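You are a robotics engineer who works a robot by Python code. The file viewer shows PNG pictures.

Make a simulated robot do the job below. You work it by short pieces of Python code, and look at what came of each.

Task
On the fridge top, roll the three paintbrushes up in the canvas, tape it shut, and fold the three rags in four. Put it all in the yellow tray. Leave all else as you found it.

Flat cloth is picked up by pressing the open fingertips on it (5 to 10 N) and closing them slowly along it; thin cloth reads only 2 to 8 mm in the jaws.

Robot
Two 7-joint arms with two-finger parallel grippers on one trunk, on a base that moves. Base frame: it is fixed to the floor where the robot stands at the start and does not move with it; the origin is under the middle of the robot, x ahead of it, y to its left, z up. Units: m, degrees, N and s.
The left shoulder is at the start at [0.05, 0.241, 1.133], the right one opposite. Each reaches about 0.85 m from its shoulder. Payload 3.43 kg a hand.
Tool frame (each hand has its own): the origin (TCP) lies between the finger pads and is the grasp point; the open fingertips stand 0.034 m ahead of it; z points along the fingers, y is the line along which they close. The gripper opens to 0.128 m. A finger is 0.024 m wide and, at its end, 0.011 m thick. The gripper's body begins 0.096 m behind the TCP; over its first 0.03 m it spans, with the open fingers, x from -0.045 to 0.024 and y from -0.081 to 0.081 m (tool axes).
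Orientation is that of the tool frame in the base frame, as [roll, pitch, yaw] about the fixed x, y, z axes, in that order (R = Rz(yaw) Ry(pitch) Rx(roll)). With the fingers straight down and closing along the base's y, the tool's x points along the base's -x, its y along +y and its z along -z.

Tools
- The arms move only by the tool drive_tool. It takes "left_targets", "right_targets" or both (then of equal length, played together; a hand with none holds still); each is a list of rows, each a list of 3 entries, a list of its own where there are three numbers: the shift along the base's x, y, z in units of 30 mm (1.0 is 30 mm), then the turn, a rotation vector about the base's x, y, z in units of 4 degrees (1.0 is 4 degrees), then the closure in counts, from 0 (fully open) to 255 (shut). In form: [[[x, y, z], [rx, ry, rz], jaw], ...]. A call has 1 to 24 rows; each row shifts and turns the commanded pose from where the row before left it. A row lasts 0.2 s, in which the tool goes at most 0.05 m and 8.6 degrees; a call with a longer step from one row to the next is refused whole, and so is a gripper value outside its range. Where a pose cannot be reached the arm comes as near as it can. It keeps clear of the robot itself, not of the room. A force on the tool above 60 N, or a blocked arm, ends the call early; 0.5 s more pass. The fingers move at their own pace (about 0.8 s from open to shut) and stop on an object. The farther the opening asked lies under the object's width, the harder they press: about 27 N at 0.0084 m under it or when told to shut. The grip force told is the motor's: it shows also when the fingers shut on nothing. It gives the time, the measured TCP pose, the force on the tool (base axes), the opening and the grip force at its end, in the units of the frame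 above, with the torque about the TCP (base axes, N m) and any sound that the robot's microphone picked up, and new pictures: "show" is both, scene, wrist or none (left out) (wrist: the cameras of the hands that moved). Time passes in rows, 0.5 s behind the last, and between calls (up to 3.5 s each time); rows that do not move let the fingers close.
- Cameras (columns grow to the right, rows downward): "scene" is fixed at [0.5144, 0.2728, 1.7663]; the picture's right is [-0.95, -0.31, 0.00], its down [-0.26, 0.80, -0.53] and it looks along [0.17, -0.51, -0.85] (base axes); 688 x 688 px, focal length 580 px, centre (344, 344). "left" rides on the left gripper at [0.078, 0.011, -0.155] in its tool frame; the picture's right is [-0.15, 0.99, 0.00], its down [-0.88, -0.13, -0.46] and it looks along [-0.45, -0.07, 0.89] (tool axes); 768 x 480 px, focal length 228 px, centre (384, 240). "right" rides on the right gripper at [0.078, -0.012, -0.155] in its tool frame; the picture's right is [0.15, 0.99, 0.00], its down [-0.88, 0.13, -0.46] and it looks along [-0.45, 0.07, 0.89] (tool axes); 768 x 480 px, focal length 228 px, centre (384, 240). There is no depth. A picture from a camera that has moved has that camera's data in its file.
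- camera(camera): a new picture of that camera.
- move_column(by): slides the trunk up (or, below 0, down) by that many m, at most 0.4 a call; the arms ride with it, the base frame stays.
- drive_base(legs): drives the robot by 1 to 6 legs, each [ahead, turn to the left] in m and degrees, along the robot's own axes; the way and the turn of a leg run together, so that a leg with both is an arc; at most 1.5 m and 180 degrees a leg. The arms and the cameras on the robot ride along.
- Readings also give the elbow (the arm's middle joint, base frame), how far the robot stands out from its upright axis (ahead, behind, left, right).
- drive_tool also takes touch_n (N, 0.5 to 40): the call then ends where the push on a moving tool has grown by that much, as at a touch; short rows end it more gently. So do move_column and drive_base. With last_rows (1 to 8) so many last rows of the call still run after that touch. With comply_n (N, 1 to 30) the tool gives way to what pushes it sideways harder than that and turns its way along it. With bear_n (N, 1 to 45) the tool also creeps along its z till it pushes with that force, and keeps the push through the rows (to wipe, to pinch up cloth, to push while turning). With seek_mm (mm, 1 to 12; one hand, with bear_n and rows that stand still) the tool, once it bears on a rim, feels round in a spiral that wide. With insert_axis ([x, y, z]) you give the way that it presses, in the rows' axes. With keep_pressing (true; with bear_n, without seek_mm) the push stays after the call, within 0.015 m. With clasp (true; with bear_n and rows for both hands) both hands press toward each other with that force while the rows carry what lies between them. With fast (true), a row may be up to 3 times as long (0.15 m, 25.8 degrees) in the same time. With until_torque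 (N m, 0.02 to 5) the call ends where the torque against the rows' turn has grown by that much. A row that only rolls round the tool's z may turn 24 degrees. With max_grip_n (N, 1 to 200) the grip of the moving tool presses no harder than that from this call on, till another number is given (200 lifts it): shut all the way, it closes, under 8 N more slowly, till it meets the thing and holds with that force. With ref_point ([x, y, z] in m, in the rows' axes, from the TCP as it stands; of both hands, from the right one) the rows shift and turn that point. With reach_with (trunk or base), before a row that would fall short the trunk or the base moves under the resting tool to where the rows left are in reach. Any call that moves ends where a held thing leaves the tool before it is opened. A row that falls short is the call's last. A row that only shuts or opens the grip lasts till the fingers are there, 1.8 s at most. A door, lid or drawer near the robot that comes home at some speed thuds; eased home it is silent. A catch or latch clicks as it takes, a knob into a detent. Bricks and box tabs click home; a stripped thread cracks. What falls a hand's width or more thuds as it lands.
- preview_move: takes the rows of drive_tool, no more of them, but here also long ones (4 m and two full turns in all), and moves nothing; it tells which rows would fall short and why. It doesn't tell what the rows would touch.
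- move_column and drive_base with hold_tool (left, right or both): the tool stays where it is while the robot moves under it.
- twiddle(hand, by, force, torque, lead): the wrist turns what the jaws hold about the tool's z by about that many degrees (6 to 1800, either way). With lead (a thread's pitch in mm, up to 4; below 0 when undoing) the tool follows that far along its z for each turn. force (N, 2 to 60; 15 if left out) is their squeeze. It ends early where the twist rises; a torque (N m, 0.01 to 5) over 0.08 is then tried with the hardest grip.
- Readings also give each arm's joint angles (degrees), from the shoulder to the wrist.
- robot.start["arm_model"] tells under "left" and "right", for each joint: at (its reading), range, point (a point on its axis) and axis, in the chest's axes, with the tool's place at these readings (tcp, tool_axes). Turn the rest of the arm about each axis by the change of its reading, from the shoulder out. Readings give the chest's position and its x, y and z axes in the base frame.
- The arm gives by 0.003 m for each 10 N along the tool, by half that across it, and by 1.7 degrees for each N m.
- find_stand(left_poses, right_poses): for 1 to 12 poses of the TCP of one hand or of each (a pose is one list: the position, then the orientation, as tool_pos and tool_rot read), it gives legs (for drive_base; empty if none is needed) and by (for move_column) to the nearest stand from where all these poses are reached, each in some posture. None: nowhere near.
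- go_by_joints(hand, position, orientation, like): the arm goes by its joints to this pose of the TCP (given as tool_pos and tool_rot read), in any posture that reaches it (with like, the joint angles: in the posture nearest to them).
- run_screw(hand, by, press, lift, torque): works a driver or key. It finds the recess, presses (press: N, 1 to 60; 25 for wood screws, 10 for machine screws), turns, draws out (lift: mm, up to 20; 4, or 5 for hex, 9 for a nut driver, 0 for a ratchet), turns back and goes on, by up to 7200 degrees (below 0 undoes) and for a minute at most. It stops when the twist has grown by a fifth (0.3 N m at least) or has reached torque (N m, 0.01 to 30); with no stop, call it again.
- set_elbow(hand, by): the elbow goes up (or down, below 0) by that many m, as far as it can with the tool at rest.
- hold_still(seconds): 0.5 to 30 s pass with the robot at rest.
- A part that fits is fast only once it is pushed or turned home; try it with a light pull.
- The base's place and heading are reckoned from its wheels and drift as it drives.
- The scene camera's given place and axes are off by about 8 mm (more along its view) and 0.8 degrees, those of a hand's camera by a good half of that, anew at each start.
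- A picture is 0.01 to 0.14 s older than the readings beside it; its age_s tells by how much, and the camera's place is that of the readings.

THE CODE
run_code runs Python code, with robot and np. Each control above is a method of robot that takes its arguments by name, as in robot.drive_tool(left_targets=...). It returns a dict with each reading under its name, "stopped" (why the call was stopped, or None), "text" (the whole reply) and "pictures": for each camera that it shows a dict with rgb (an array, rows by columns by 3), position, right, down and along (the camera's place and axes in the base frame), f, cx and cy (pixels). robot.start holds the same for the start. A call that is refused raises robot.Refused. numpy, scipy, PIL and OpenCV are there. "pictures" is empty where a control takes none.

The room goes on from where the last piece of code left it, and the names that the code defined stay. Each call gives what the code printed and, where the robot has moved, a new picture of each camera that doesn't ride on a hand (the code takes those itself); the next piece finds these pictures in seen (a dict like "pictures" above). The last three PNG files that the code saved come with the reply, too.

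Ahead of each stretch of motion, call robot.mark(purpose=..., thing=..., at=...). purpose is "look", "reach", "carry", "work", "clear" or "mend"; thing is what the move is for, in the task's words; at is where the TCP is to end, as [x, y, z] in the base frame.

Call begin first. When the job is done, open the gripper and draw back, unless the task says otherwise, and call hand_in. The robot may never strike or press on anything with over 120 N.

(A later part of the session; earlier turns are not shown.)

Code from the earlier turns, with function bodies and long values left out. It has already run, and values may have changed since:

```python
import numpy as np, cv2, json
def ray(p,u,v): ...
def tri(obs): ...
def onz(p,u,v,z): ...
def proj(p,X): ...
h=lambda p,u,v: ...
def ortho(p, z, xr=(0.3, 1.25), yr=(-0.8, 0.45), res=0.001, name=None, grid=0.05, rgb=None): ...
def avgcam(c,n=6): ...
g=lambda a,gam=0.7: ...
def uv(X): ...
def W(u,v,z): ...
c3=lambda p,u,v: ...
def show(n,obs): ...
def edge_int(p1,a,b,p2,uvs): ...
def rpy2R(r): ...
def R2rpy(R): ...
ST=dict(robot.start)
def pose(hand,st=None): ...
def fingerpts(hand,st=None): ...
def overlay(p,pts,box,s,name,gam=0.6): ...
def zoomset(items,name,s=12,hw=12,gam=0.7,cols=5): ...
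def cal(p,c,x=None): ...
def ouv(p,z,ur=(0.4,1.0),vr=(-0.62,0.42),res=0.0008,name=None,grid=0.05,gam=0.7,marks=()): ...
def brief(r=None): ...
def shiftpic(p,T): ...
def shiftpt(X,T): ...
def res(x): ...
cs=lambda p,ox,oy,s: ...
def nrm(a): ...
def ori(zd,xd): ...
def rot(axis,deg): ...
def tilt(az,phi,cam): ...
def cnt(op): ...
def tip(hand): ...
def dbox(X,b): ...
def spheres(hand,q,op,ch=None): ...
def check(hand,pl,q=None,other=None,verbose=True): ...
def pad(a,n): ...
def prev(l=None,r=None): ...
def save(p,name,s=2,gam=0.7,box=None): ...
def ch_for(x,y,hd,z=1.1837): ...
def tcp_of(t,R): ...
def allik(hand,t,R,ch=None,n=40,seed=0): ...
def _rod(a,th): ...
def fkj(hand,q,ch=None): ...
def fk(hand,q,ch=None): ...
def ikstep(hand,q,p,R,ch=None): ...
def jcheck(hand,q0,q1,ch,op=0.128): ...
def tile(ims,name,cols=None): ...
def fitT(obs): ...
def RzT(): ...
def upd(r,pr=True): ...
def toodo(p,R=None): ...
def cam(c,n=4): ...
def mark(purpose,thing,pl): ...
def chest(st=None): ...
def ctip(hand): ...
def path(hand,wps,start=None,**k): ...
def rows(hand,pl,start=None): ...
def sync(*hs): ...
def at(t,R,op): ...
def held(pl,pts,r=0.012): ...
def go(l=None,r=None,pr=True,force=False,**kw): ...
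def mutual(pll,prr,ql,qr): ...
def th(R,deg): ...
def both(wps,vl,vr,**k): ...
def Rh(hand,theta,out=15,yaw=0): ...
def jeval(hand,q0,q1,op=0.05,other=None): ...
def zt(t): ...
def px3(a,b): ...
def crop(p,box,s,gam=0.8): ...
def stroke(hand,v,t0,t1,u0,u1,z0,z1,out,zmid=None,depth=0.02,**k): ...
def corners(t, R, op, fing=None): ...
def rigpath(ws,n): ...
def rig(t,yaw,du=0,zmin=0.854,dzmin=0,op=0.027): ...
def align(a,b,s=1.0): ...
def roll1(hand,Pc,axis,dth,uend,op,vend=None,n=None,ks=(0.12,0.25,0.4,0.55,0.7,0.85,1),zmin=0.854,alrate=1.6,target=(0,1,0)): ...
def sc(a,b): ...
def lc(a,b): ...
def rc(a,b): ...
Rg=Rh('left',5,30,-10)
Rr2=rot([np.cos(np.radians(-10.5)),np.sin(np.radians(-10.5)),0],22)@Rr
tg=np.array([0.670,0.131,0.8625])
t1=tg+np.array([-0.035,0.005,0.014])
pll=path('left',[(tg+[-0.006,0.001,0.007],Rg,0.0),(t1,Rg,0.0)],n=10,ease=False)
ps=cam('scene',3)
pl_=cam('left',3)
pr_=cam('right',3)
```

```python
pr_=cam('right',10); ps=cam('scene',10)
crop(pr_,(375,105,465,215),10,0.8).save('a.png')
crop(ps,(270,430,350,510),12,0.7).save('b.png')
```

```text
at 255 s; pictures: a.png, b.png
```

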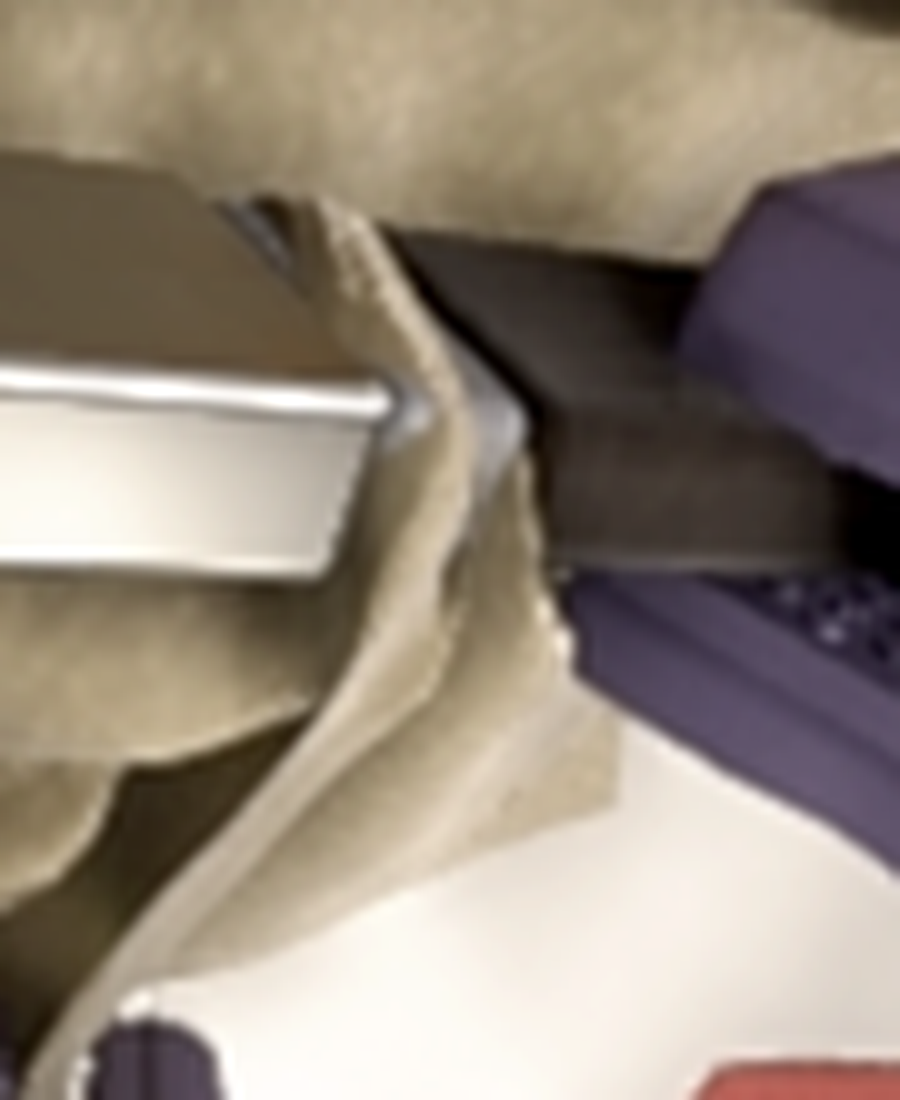

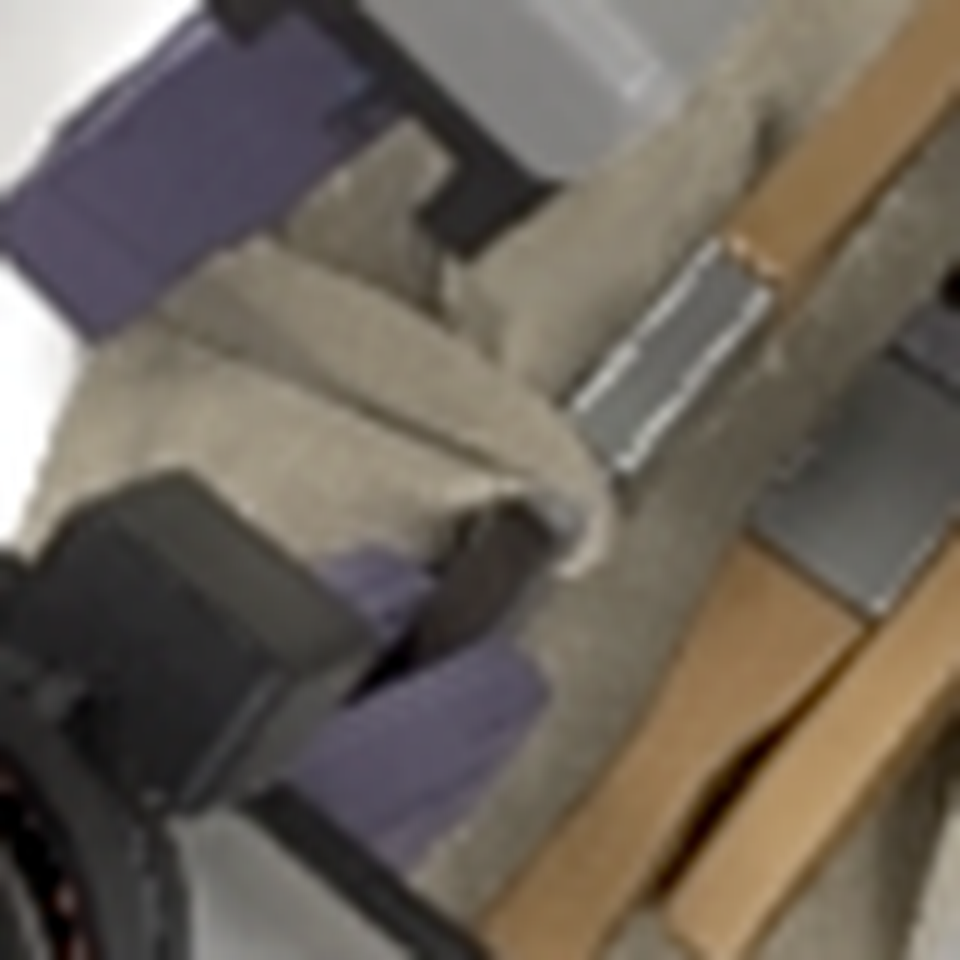

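```python
sync('left','right')
tl0,Rl0=ctip('left'); tr0,Rr0=ctip('right')
pll=path('left',[(np.array([0.653,0.136,0.867]),Rg,0.0)],n=4)
prr=path('right',[(np.array([0.726,0.103,0.897]),Rr2,0.0)],n=4)
ql=check('left',pll); qr=check('right',prr); mutual(pll,prr,ql,qr)
mark('mend','canvas caught in the wide paintbrush',prr)
go(l=pll,r=prr,pr=False)
prr=path('right',[(np.array([0.726+0.036,0.103-0.004,0.897+0.012]),Rr2,0.0)],n=12,ease=False)
mark('mend','canvas caught in the wide paintbrush',prr)
go(r=prr,touch_n=24)
print(tip('left')[0], ST['left_opening'])
ps=cam('scene',3); pl_=cam('left',3); pr_=cam('right',3)
crop(pl_,(280,150,520,330),5,0.8).save('a.png')
crop(pr_,(260,20,520,220),4.6,0.8).save('b.png')
crop(ps,(260,410,370,520),9,0.7).save('c.png')
```

```text
left 4 rows err 0.0 q_end [92, 32, -110, 74, 126, -57, -77] elb [0.42 0.43 1.19] wrist [0.66 0.27 1.1 ]
   near: {'roll': (0.023, 'fing', 3)}
right 4 rows err 0.0002 q_end [97, 13, -111, 83, 71, -45, 91] elb [ 0.49 -0.25  1.21] wrist [0.6  0.01 1.12]
   near: {'rags': (0.046, 'fing', 0), 'roll': (0.036, 'fing', 0)}
   mutual (0.042, 'body', 'body', 3)
STOPPED stopped in row 12 (right hand): the held thing left the tool; the commanded pose is now the measured one
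left tip [0.6514 0.1343 0.868 ] z [-0.03 -0.51 -0.86] x [ 0.2   0.84 -0.5 ] open 0.0089 g 26.4 F [-0.7 -0.2  1.4] elb [0.42 0.43 1.18] q [92, 32, -109, 74, 127, -58, -78]
right tip [0.7635 0.0992 0.909 ] z [ 0.47  0.33 -0.82] x [-0.88  0.16 -0.44] open 0.0001 g 0.0 F [-2.5 -1.6  1.6] elb [ 0.49 -0.24  1.21] q [96, 11, -110, 74, 78, -45, 80]
t 259.8 chest [ 0.1192 -0.0014  1.1826]
  > right joints allow a turn about the tool's z of: [100.0, -250.0]
  > stops so far: 1
  > stopped in row 12 (right hand): the held thing left the tool; the commanded pose is now the measured one
[0.65142959 0.13433136 0.86796537] 0.0089
at 260 s; pictures: scene, a.png, b.png, c.png
```

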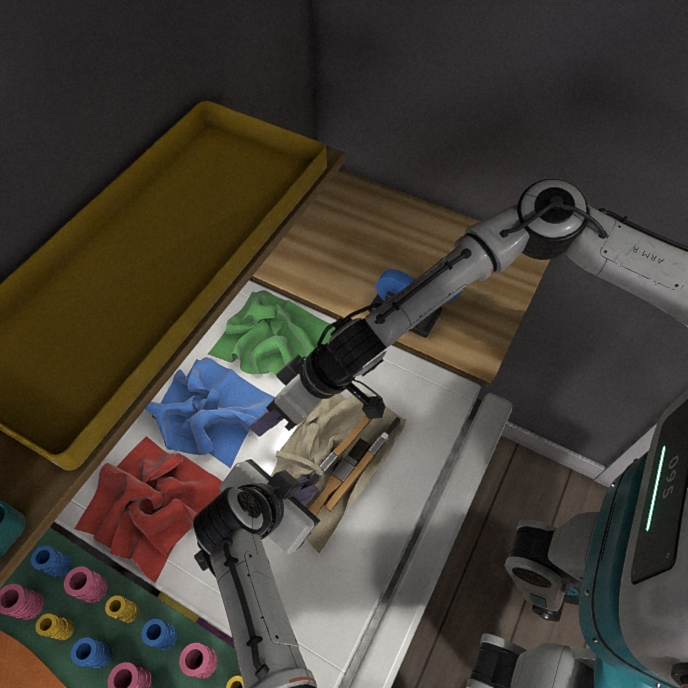

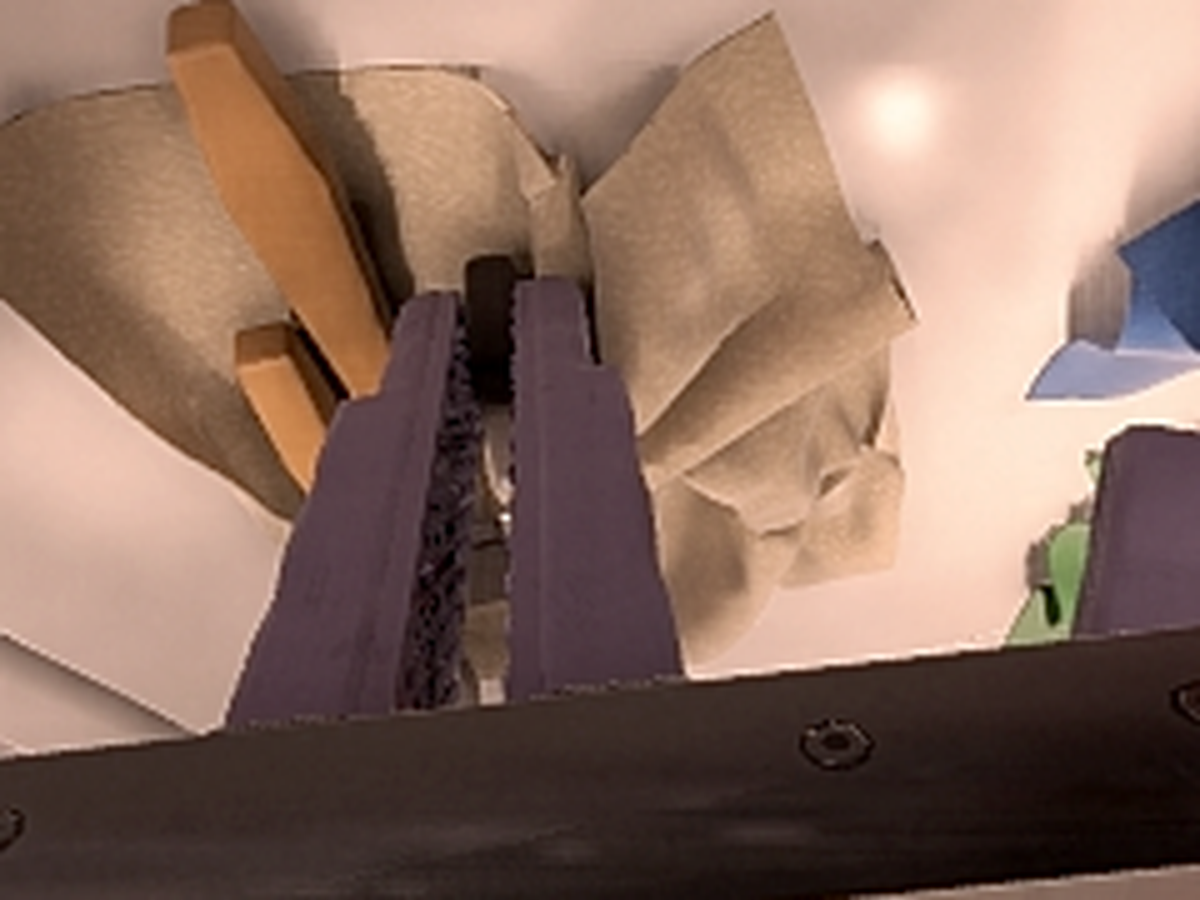

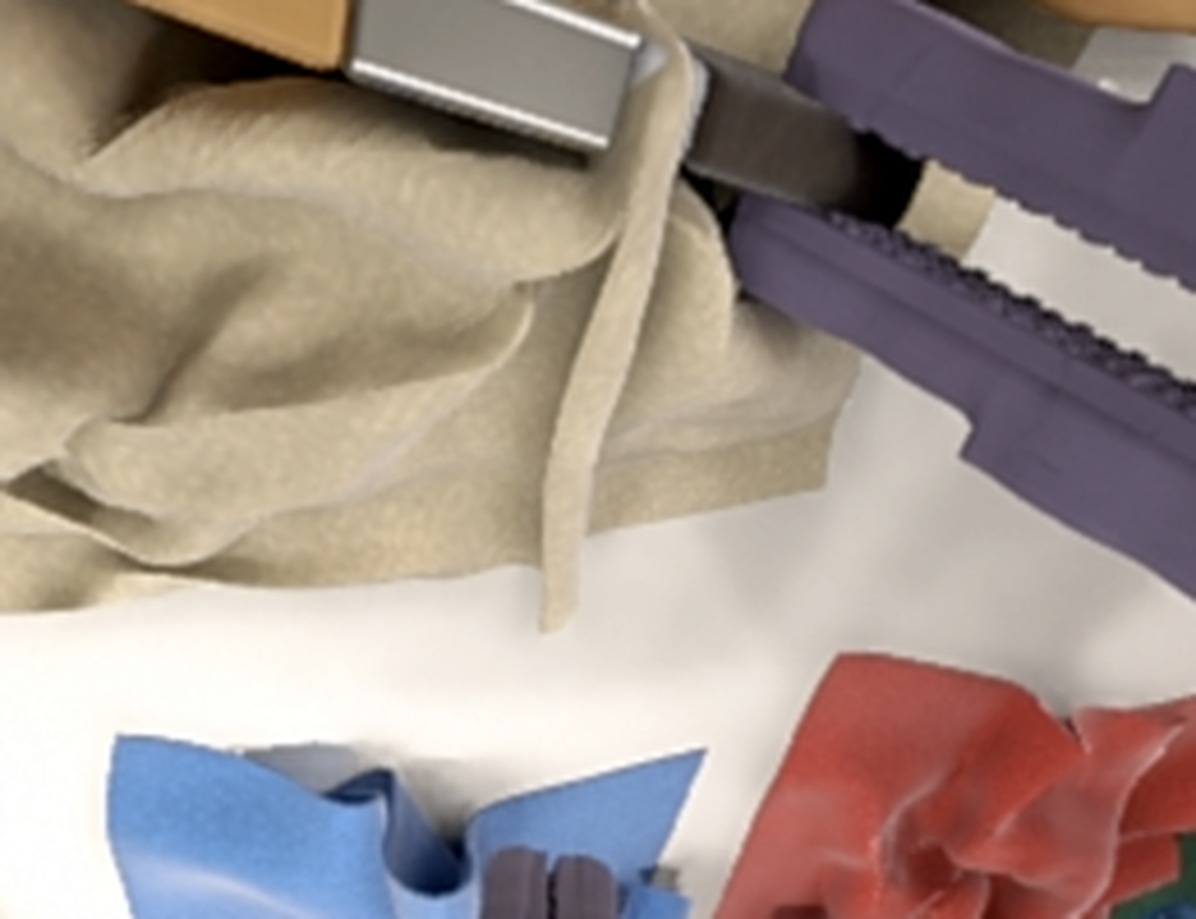

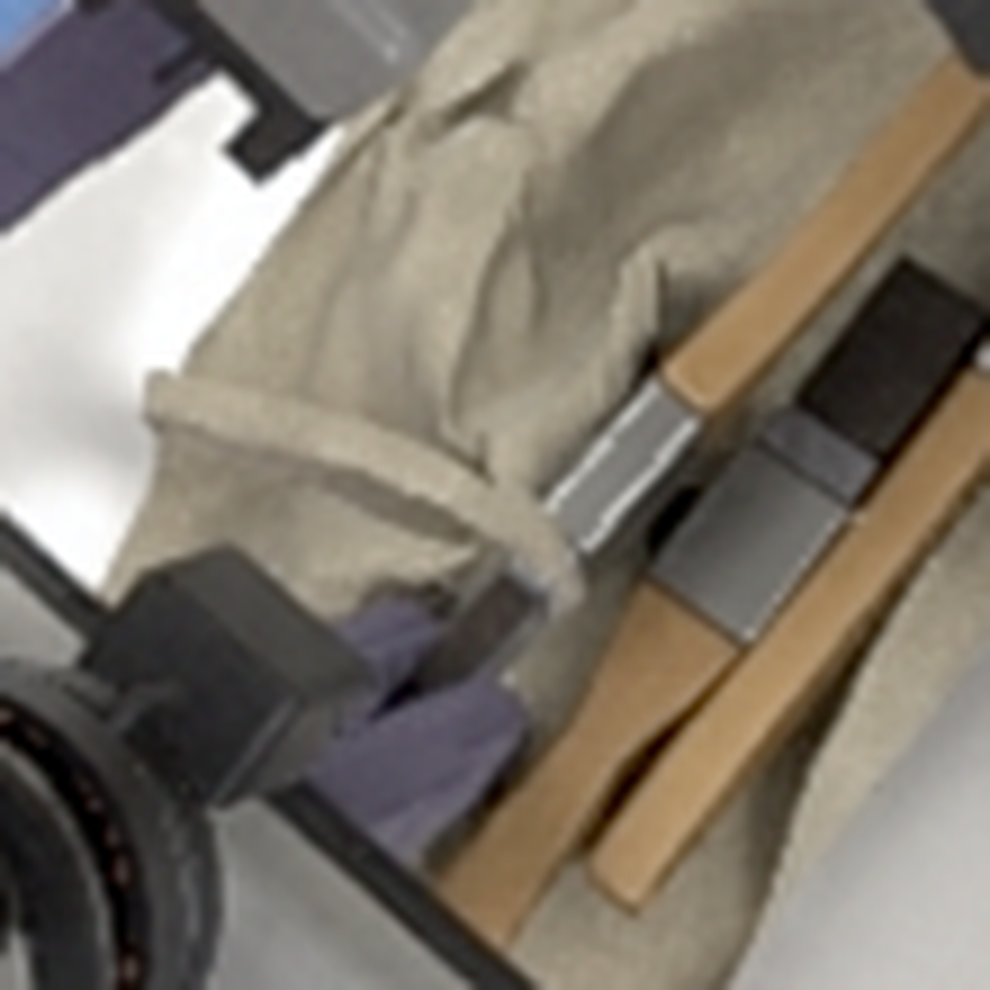

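```python
def S9(x,y): return (ps,260+x/9-.5,410+y/9-.5)
def R46(x,y): return (pr_,260+x/4.6-.5,20+y/4.6-.5)
def L5(x,y): return (pl_,280+x/5-.5,150+y/5-.5)
show('fin far end',[S9(148,395),R46(555,630),L5(912,315)])
show('fin at brush',[S9(540,530),R46(660,130)])
show('fer top far-left',[S9(548,512),R46(608,148)])
show('fer top far-right',[S9(660,375),R46(350,72)])
show('fer top near-left',[S9(588,552),R46(640,40)])
show('bristle top far-right',[S9(505,575),R46(690,170)])
show('fold2',[S9(478,548),R46(690,190)])
show('corner FL',[R46(826,486),L5(773,12)])
ouv(pr_,0.86,(0.62,0.80),(-0.06,0.2),0.0003,'b.png',0.02,0.8)
```

```text
fin far end [ 0.7339 -0.0249  0.8707] uv [0.7261 0.1093 0.8707] [0.003, 0.0026, 0.0015]
fin at brush [ 0.656  -0.0158  0.8868] uv [0.6479 0.104  0.8868] [0.0007, 0.0007]
fer top far-left [ 0.6572 -0.0208  0.8835] uv [0.65   0.0993 0.8835] [0.0016, 0.0016]
fer top far-right [ 0.6462 -0.0499  0.8869] uv [0.6445 0.0687 0.8869] [0.0013, 0.0013]
fer top near-left [ 0.6484 -0.0166  0.8818] uv [0.6406 0.1018 0.8818] [0.0016, 0.0016]
bristle top far-right [ 0.6615 -0.0088  0.8801] uv [0.652  0.1119 0.8801] [0.0022, 0.0022]
fold2 [ 0.665  -0.0102  0.8827] uv [0.6557 0.1112 0.8827] [0.0002, 0.0002]
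corner FL [0.7317 0.0361 0.8502] uv [0.7129 0.1688 0.8502] [0.001, 0.001]
at 260 s; pictures: b.png
```

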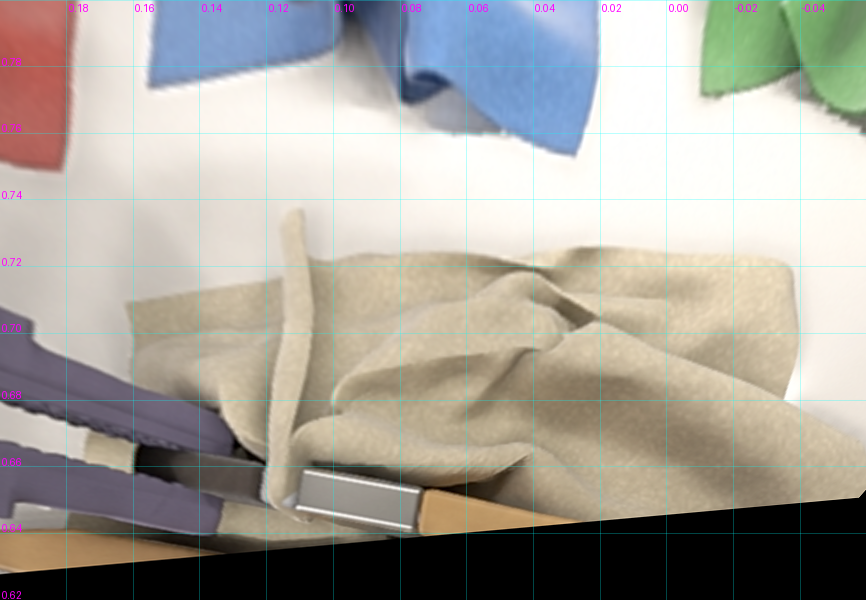

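```python
Ub=np.array([np.cos(np.radians(-10.5)),np.sin(np.radians(-10.5)),0]); Vb=np.array([-Ub[1],Ub[0],0])
Rr3=rot(Ub,24)@th(ori([0,0,-1],[-1,0,0]),8)
sync('right')
a1=np.array([0.700,0.100,0.900]); a2=np.array([0.688,0.104,0.866]); a3=np.array([0.688,0.105,0.860])
prr=path('right',[(a1,Rr3,0.04),(a2,Rr3,0.04)],n=9)
prr+=path('right',[(a3,Rr3,0.0)],n=4,start=(a2,Rr3,0.04))+[at(a3,Rr3,0.0)]
pll=[at(*ctip('left'),0.0)]*len(prr)
ql=check('left',pll); qr=check('right',prr); mutual(pll,prr,ql,qr)
print(np.round(corners(a2,Rr3,0.04),3).tolist())
print(np.round(corners(*tip('left'),0.009),3).tolist())
```

```text
left 14 rows err 0.0001 q_end [92, 33, -110, 74, 126, -57, -77] elb [0.42 0.43 1.19] wrist [0.66 0.27 1.1 ]
   near: {'roll': (0.023, 'fing', 13)}
right 14 rows err 0.0001 q_end [91, 14, -106, 76, 93, -48, 68] elb [ 0.49 -0.25  1.18] wrist [ 0.63 -0.    1.1 ]
   near: {'roll': (0.015, 'fing', 8)}
   mutual (0.037, 'fing', 'fing', 8)
[[0.7, 0.085, 0.86], [0.7, 0.075, 0.856], [0.695, 0.059, 0.877], [0.677, 0.087, 0.856], [0.677, 0.076, 0.851], [0.671, 0.061, 0.872], [0.699, 0.121, 0.876], [0.699, 0.132, 0.881], [0.694, 0.127, 0.906], [0.676, 0.123, 0.872], [0.676, 0.133, 0.876], [0.67, 0.129, 0.902]]
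[[0.645, 0.125, 0.874], [0.634, 0.127, 0.873], [0.629, 0.141, 0.895], [0.649, 0.145, 0.862], [0.639, 0.147, 0.861], [0.633, 0.162, 0.883], [0.653, 0.123, 0.874], [0.664, 0.121, 0.875], [0.671, 0.134, 0.898], [0.658, 0.144, 0.862], [0.669, 0.142, 0.863], [0.676, 0.154, 0.886]]
at 260 s; pictures: none, as the robot has not moved
```

```python
Rr3=rot(Ub,24)@th(ori([0,0,-1],[-1,0,0]),3)
a1=np.array([0.704,0.098,0.900]); a2=np.array([0.692,0.104,0.8665]); a3=np.array([0.690,0.105,0.860])
prr=path('right',[(a1,Rr3,0.04),(a2,Rr3,0.04)],n=9)
prr+=path('right',[(a3,Rr3,0.0)],n=4,start=(a2,Rr3,0.04))+[at(a3,Rr3,0.0)]
mark('mend','canvas caught in the wide paintbrush',prr)
go(r=prr)
ps=cam('scene',3); pl_=cam('left',3); pr_=cam('right',3)
crop(pl_,(280,150,520,330),5,0.8).save('a.png')
crop(pr_,(260,60,520,260),4.6,0.8).save('b.png')
```

```text
left tip [0.6517 0.1344 0.868 ] z [-0.03 -0.51 -0.86] x [ 0.2   0.84 -0.5 ] open 0.0089 g 27.4 F [-0.7  0.1  1.4] elb [0.42 0.43 1.18] q [92, 32, -109, 74, 127, -58, -78]
right tip [0.6898 0.1045 0.86  ] z [ 0.13  0.4  -0.91] x [-0.99  0.04 -0.12] open 0.0022 g 4.4 F [-0.9 -1.1  1.5] elb [ 0.49 -0.25  1.17] q [88, 12, -102, 69, 100, -53, 58]
t 262.9 chest [ 0.1193 -0.0015  1.1828]
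  > right joints allow a turn about the tool's z of: [120.0, -230.0]
  > stops so far: 1
at 263 s; pictures: scene, a.png, b.png
```

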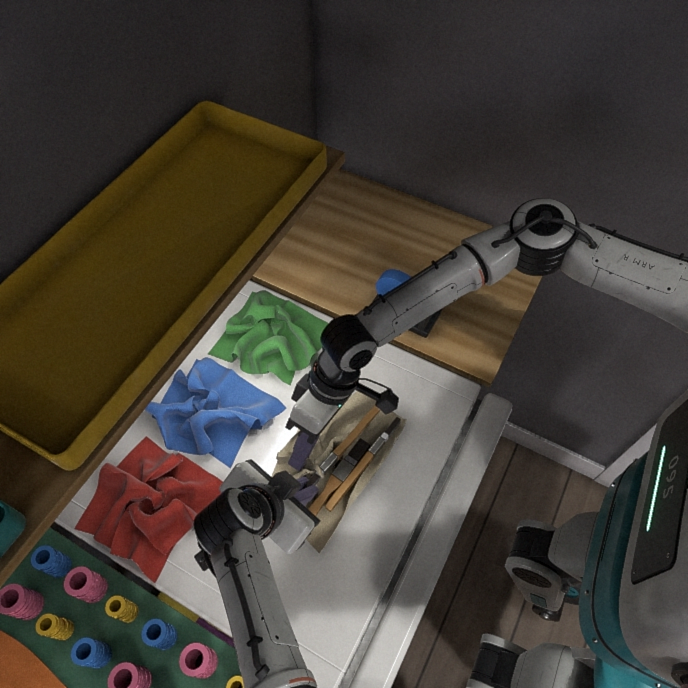

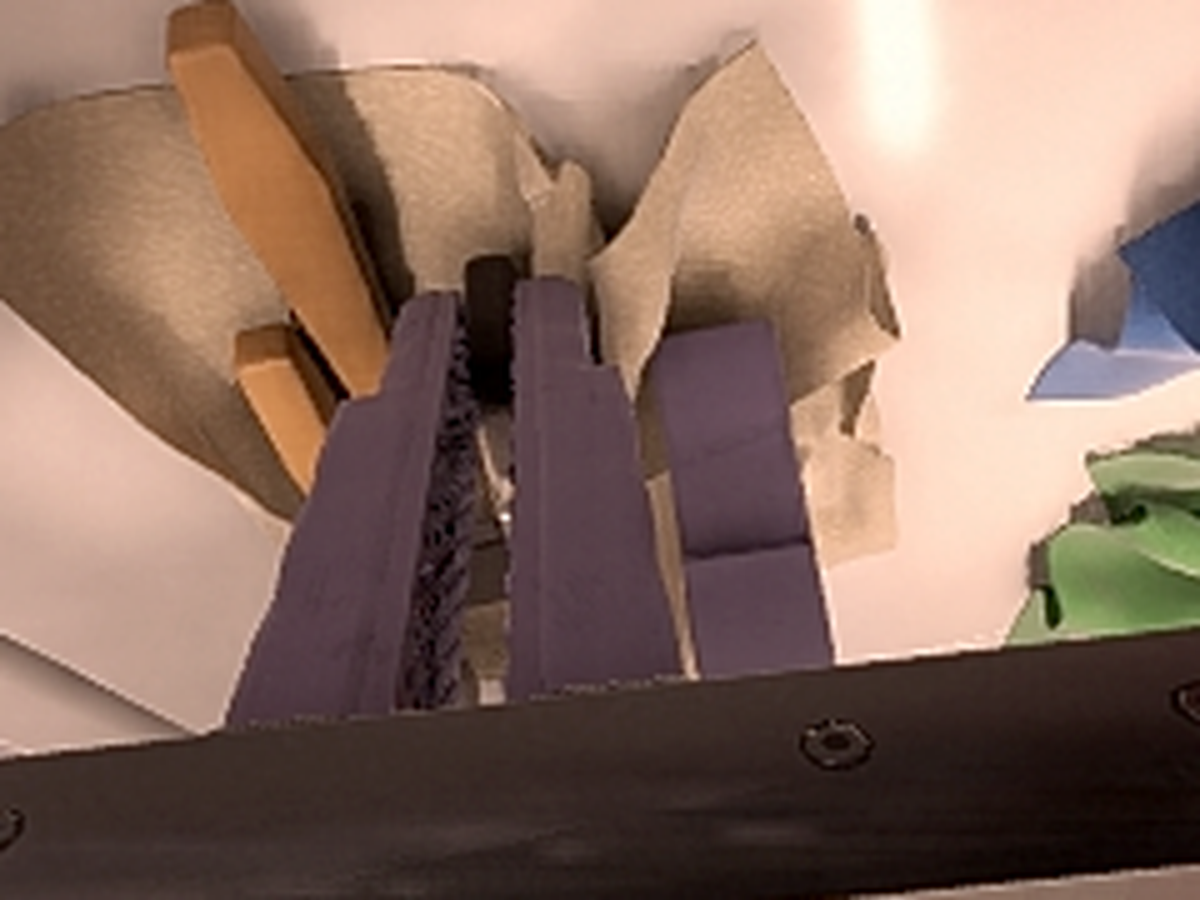

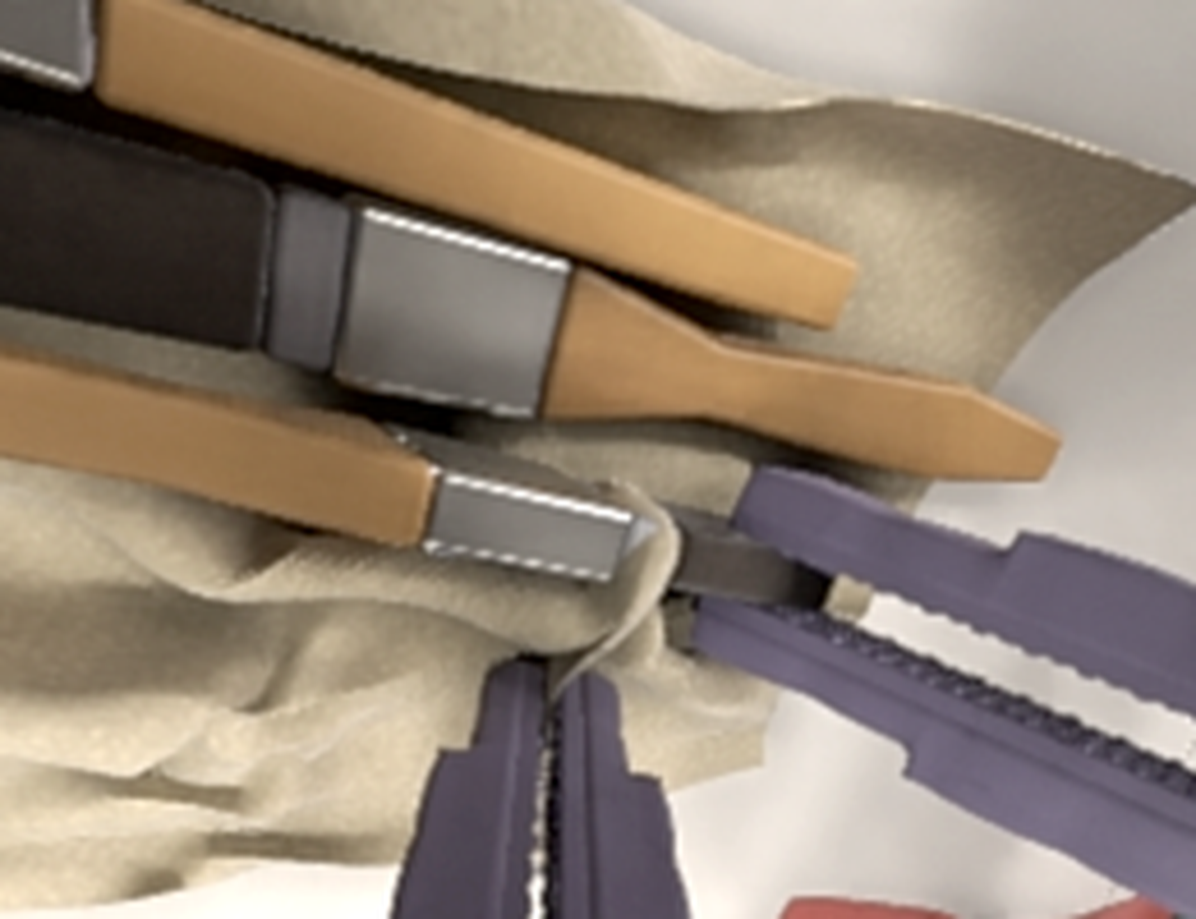

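```python
pr_=cam('right',12)
crop(pr_,(365,145,435,215),14,0.8).save('a.png')
pl_=cam('left',12)
crop(pl_,(355,195,425,275),12,0.6).save('b.png')
```

```text
at 267 s; pictures: a.png, b.png
```

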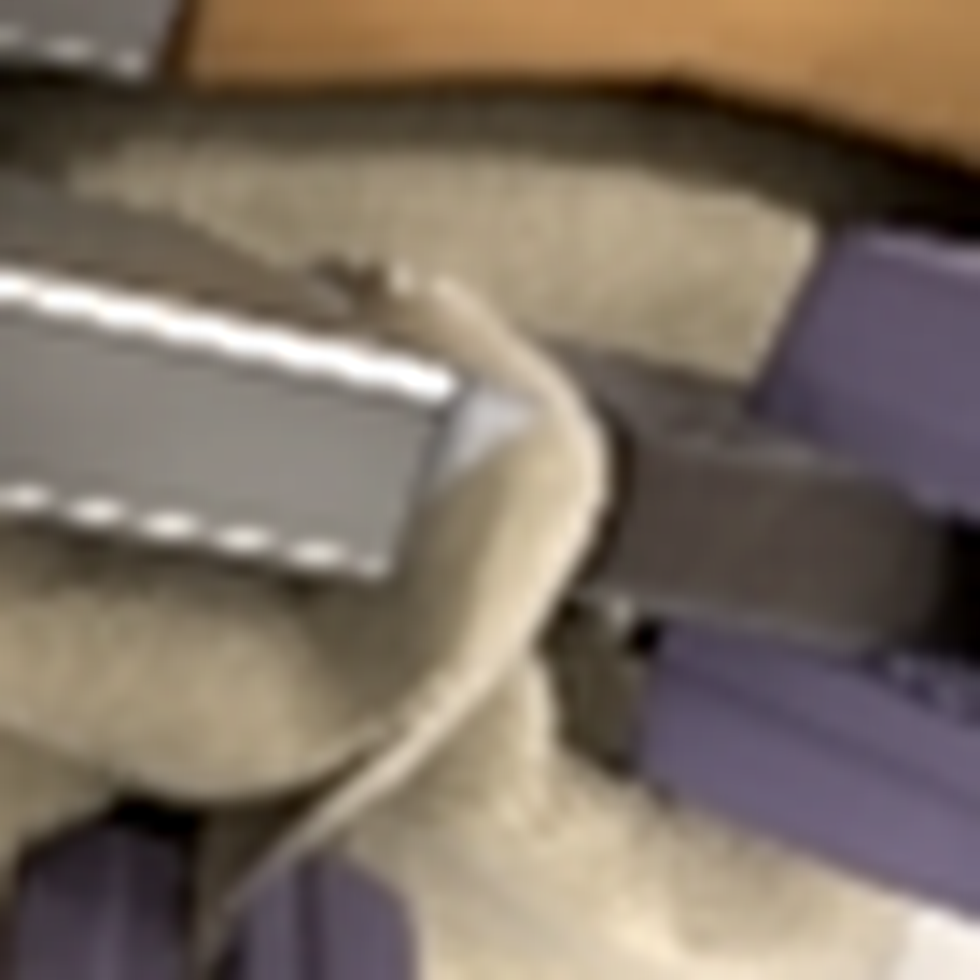

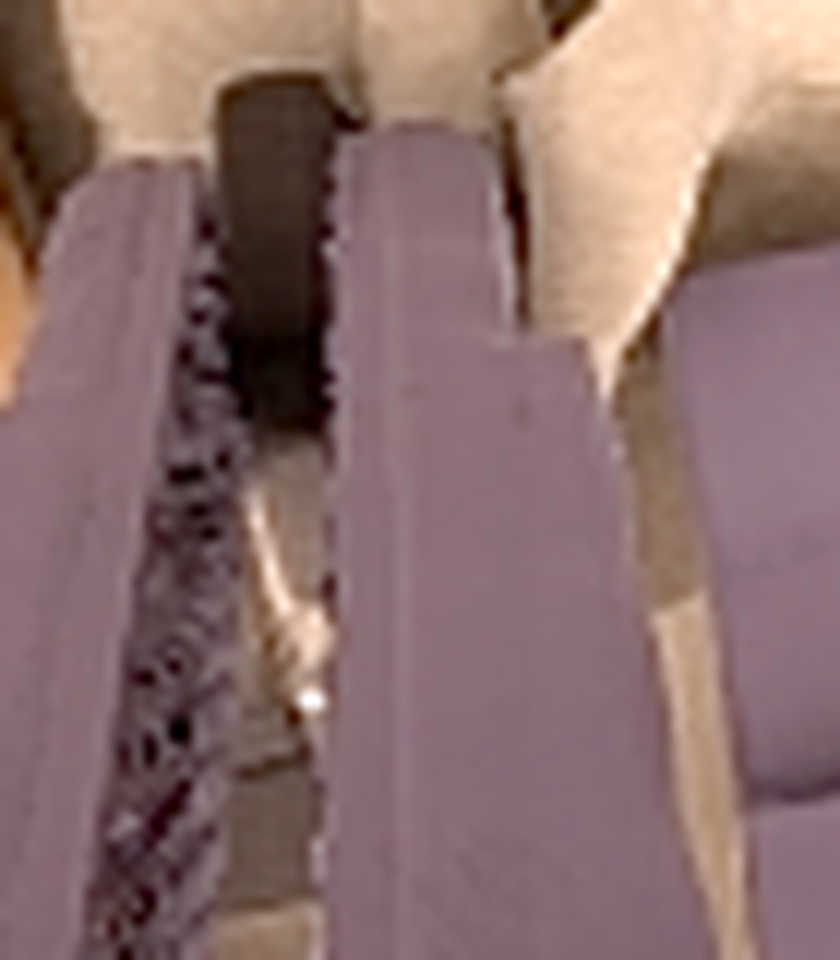

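```python
a4=np.array([0.692,0.105,0.8515])
prr=path('right',[(a4,Rr3,0.0)],n=4)+[at(a4,Rr3,0.0)]*2
mark('mend','canvas caught in the wide paintbrush',prr)
go(r=prr,max_grip_n=26)
print(ST.get('right_mean force'))
pr_=cam('right',3)
crop(pr_,(260,60,520,260),4.6,0.8).save('b.png')
```

```text
left tip [0.6514 0.1343 0.868 ] z [-0.03 -0.51 -0.86] x [ 0.2   0.84 -0.5 ] open 0.0089 g 27.2 F [ 0.4 -0.2  0.7] elb [0.42 0.43 1.18] q [92, 32, -109, 74, 127, -58, -78]
right tip [0.691  0.1057 0.8568] z [ 0.12  0.4  -0.91] x [-0.99  0.04 -0.12] open 0.0022 g 3.8 F [-2.1 -1.6 11.2] elb [ 0.49 -0.24  1.17] q [88, 12, -102, 68, 100, -53, 57]
t 268.6 chest [ 0.1186 -0.0016  1.1829]
  > right joints allow a turn about the tool's z of: [120.0, -230.0]
  > stops so far: 1
[-2.59, -1.2, 11.17]
at 269 s; pictures: scene, b.png
```

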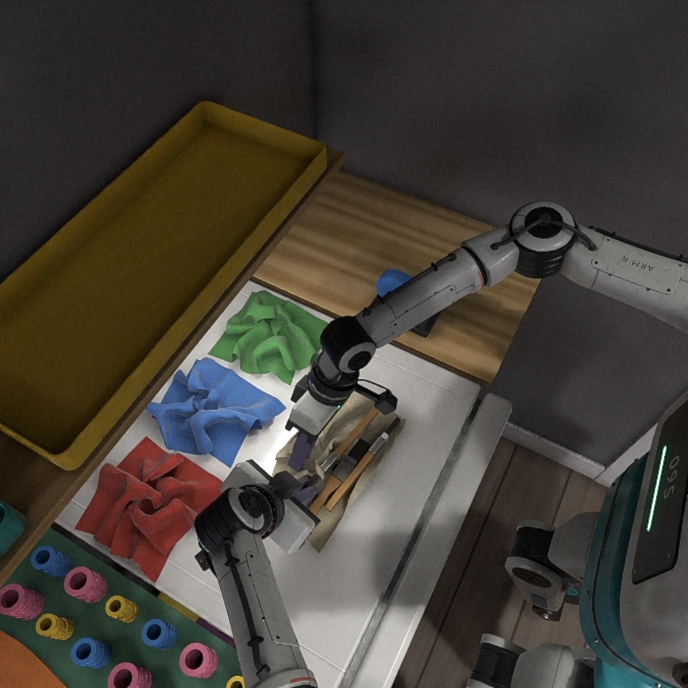

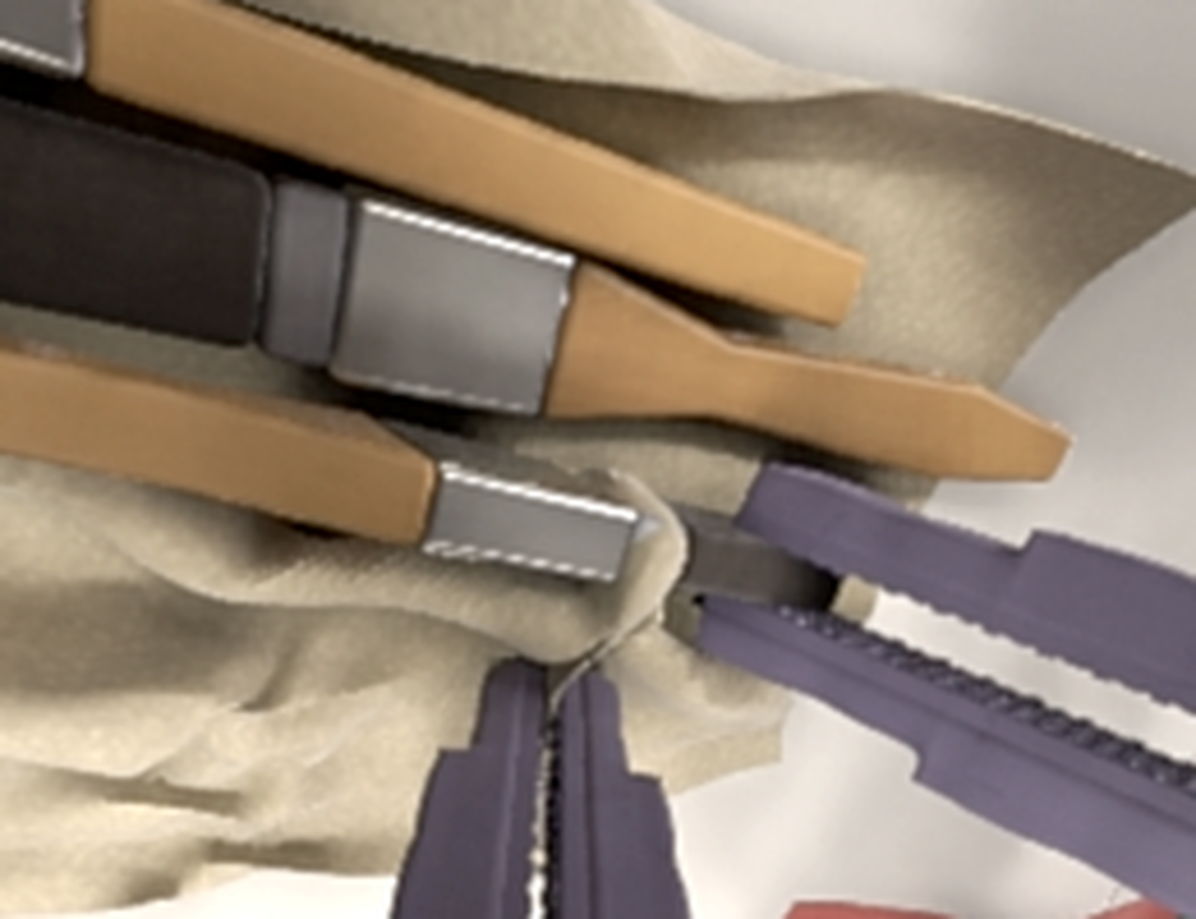

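```python
a4=np.array([0.694,0.105,0.8465])
prr=path('right',[(a4,Rr3,0.0)],n=2)
go(r=prr,max_grip_n=200)
t0,_=ctip('left')
pll=path('left',[(t0+[-0.008,0.001,0.008],Rg,0.0),(t0+[-0.042,0.006,0.012],Rg,0.0)],n=14,ease=False)
mark('mend','wide paintbrush caught in the canvas',pll)
go(l=pll,touch_n=30)
ps=cam('scene',3); pl_=cam('left',3); pr_=cam('right',3)
crop(pl_,(280,150,520,330),5,0.8).save('a.png')
crop(pr_,(260,30,520,230),4.6,0.8).save('b.png')
crop(ps,(270,410,380,520),9,0.7).save('c.png')
```

```text
left tip [0.6513 0.1344 0.8684] z [-0.02 -0.51 -0.86] x [ 0.2   0.84 -0.5 ] open 0.0089 g 26.6 F [ 1.6 -0.4  0.2] elb [0.42 0.43 1.19] q [92, 32, -109, 74, 126, -58, -77]
right tip [0.6924 0.1066 0.8564] z [ 0.13  0.41 -0.9 ] x [-0.99  0.04 -0.12] open 0.0022 g 4.0 F [-6.1 -2.4 18.5] elb [ 0.49 -0.24  1.16] q [87, 12, -102, 67, 100, -53, 56]
t 272.8 chest [ 0.1178 -0.0015  1.183 ]
  > right joints allow a turn about the tool's z of: [120.0, -220.0]
  > stops so far: 1
left tip [0.6174 0.1408 0.8799] z [ 0.01 -0.51 -0.86] x [ 0.18  0.85 -0.5 ] open 0.0092 g 26.9 F [17.7 -0.9 -4.1] elb [0.39 0.46 1.2 ] q [95, 40, -110, 88, 122, -54, -69]
right tip [0.688  0.1094 0.8566] z [ 0.11  0.41 -0.9 ] x [-0.99  0.03 -0.11] open 0.0022 g 4.6 F [-14.2  -1.2  21. ] elb [ 0.49 -0.24  1.16] q [87, 12, -102, 67, 101, -54, 56]
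t 276.0 chest [ 0.1184 -0.0015  1.1828]
  > left joints allow a turn about the tool's z of: [100.0, -260.0]
  > stops so far: 1
at 276 s; pictures: scene, a.png, b.png, c.png
```

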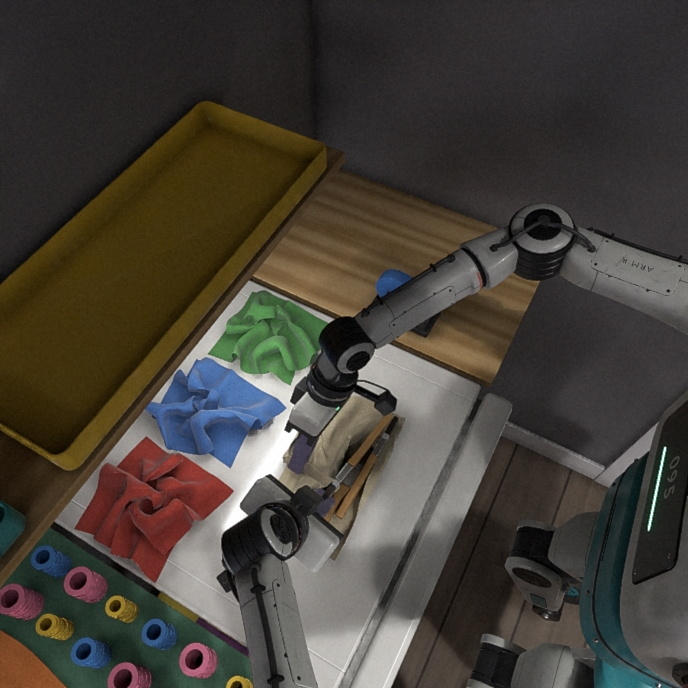

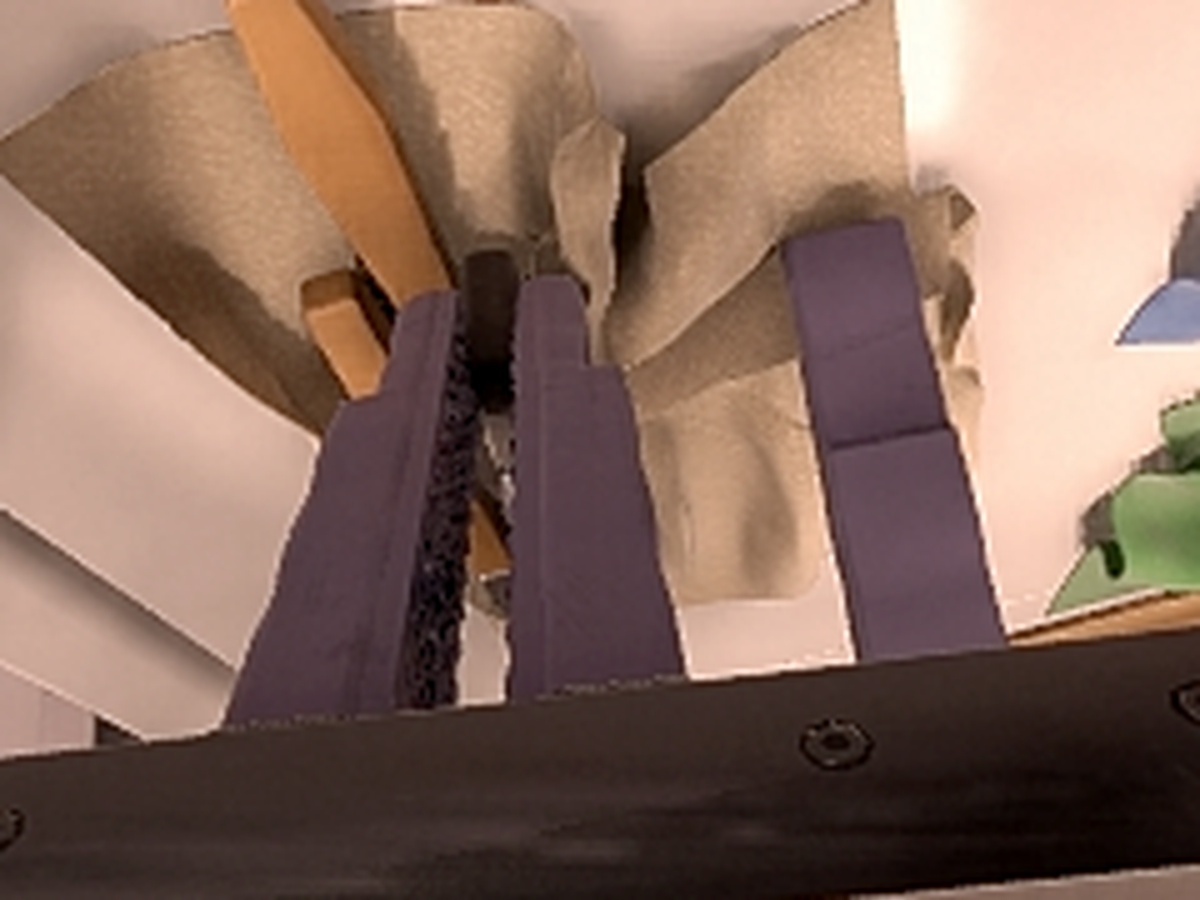

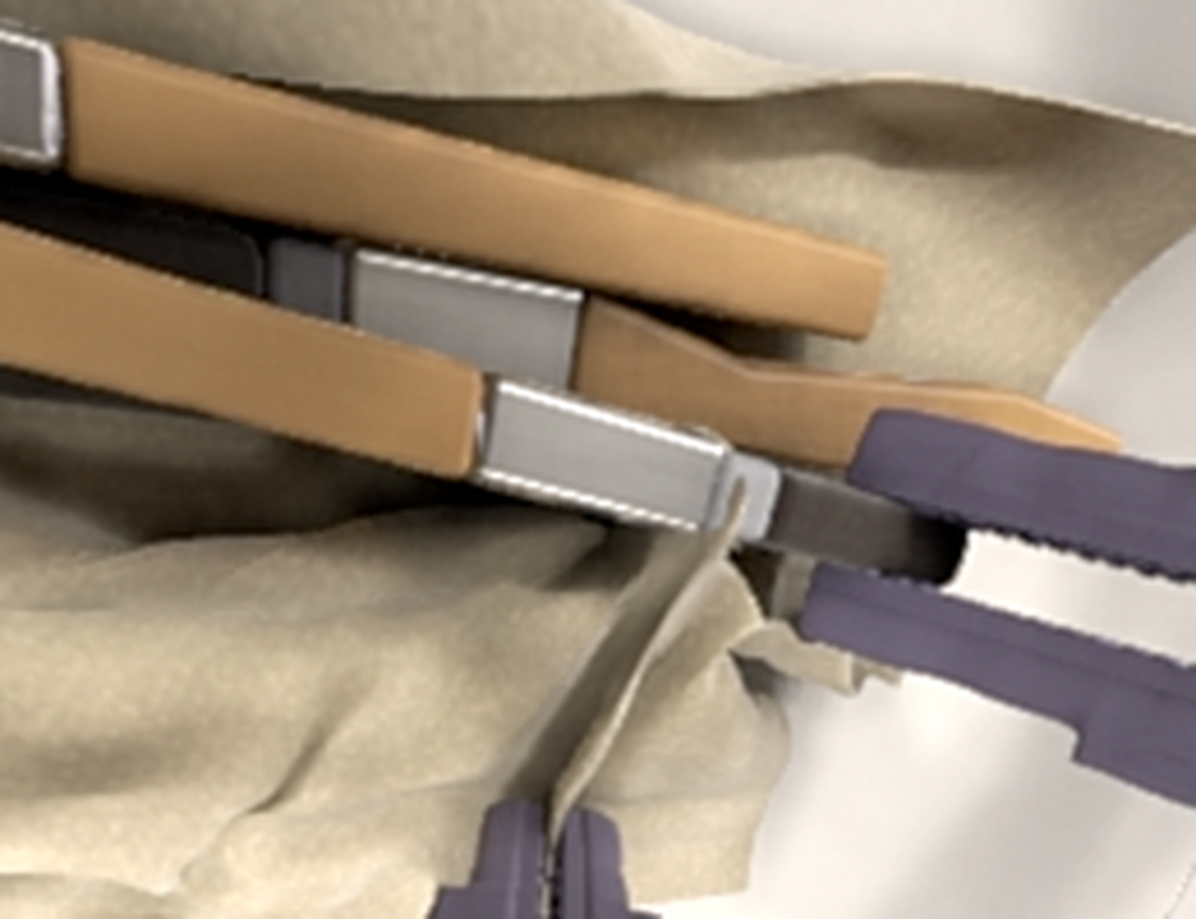

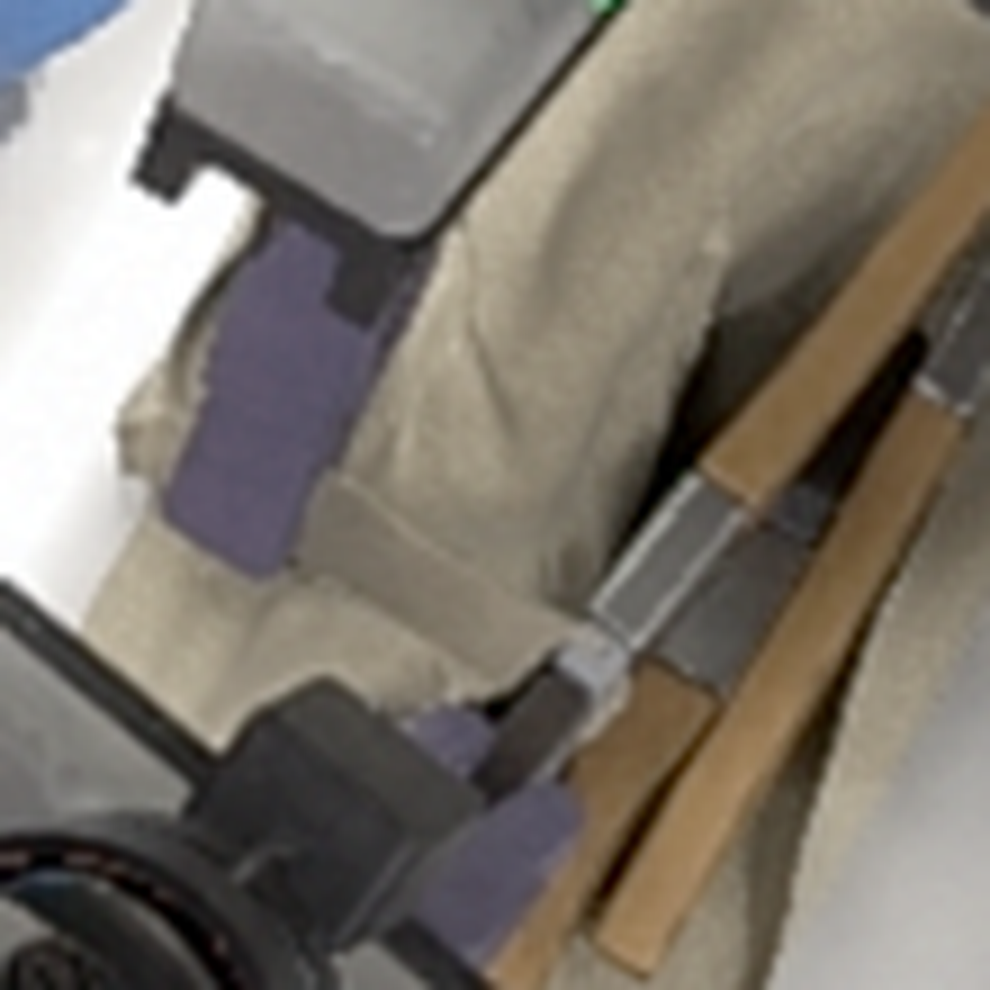

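```python
pr_=cam('right',12); pl_=cam('left',12); ps=cam('scene',12)
crop(pr_,(385,110,465,190),12,0.8).save('a.png')
crop(pl_,(355,160,435,270),9,0.6).save('b.png')
crop(ps,(312,462,362,512),18,0.7).save('c.png')
```

```text
at 276 s; pictures: a.png, b.png, c.png
```

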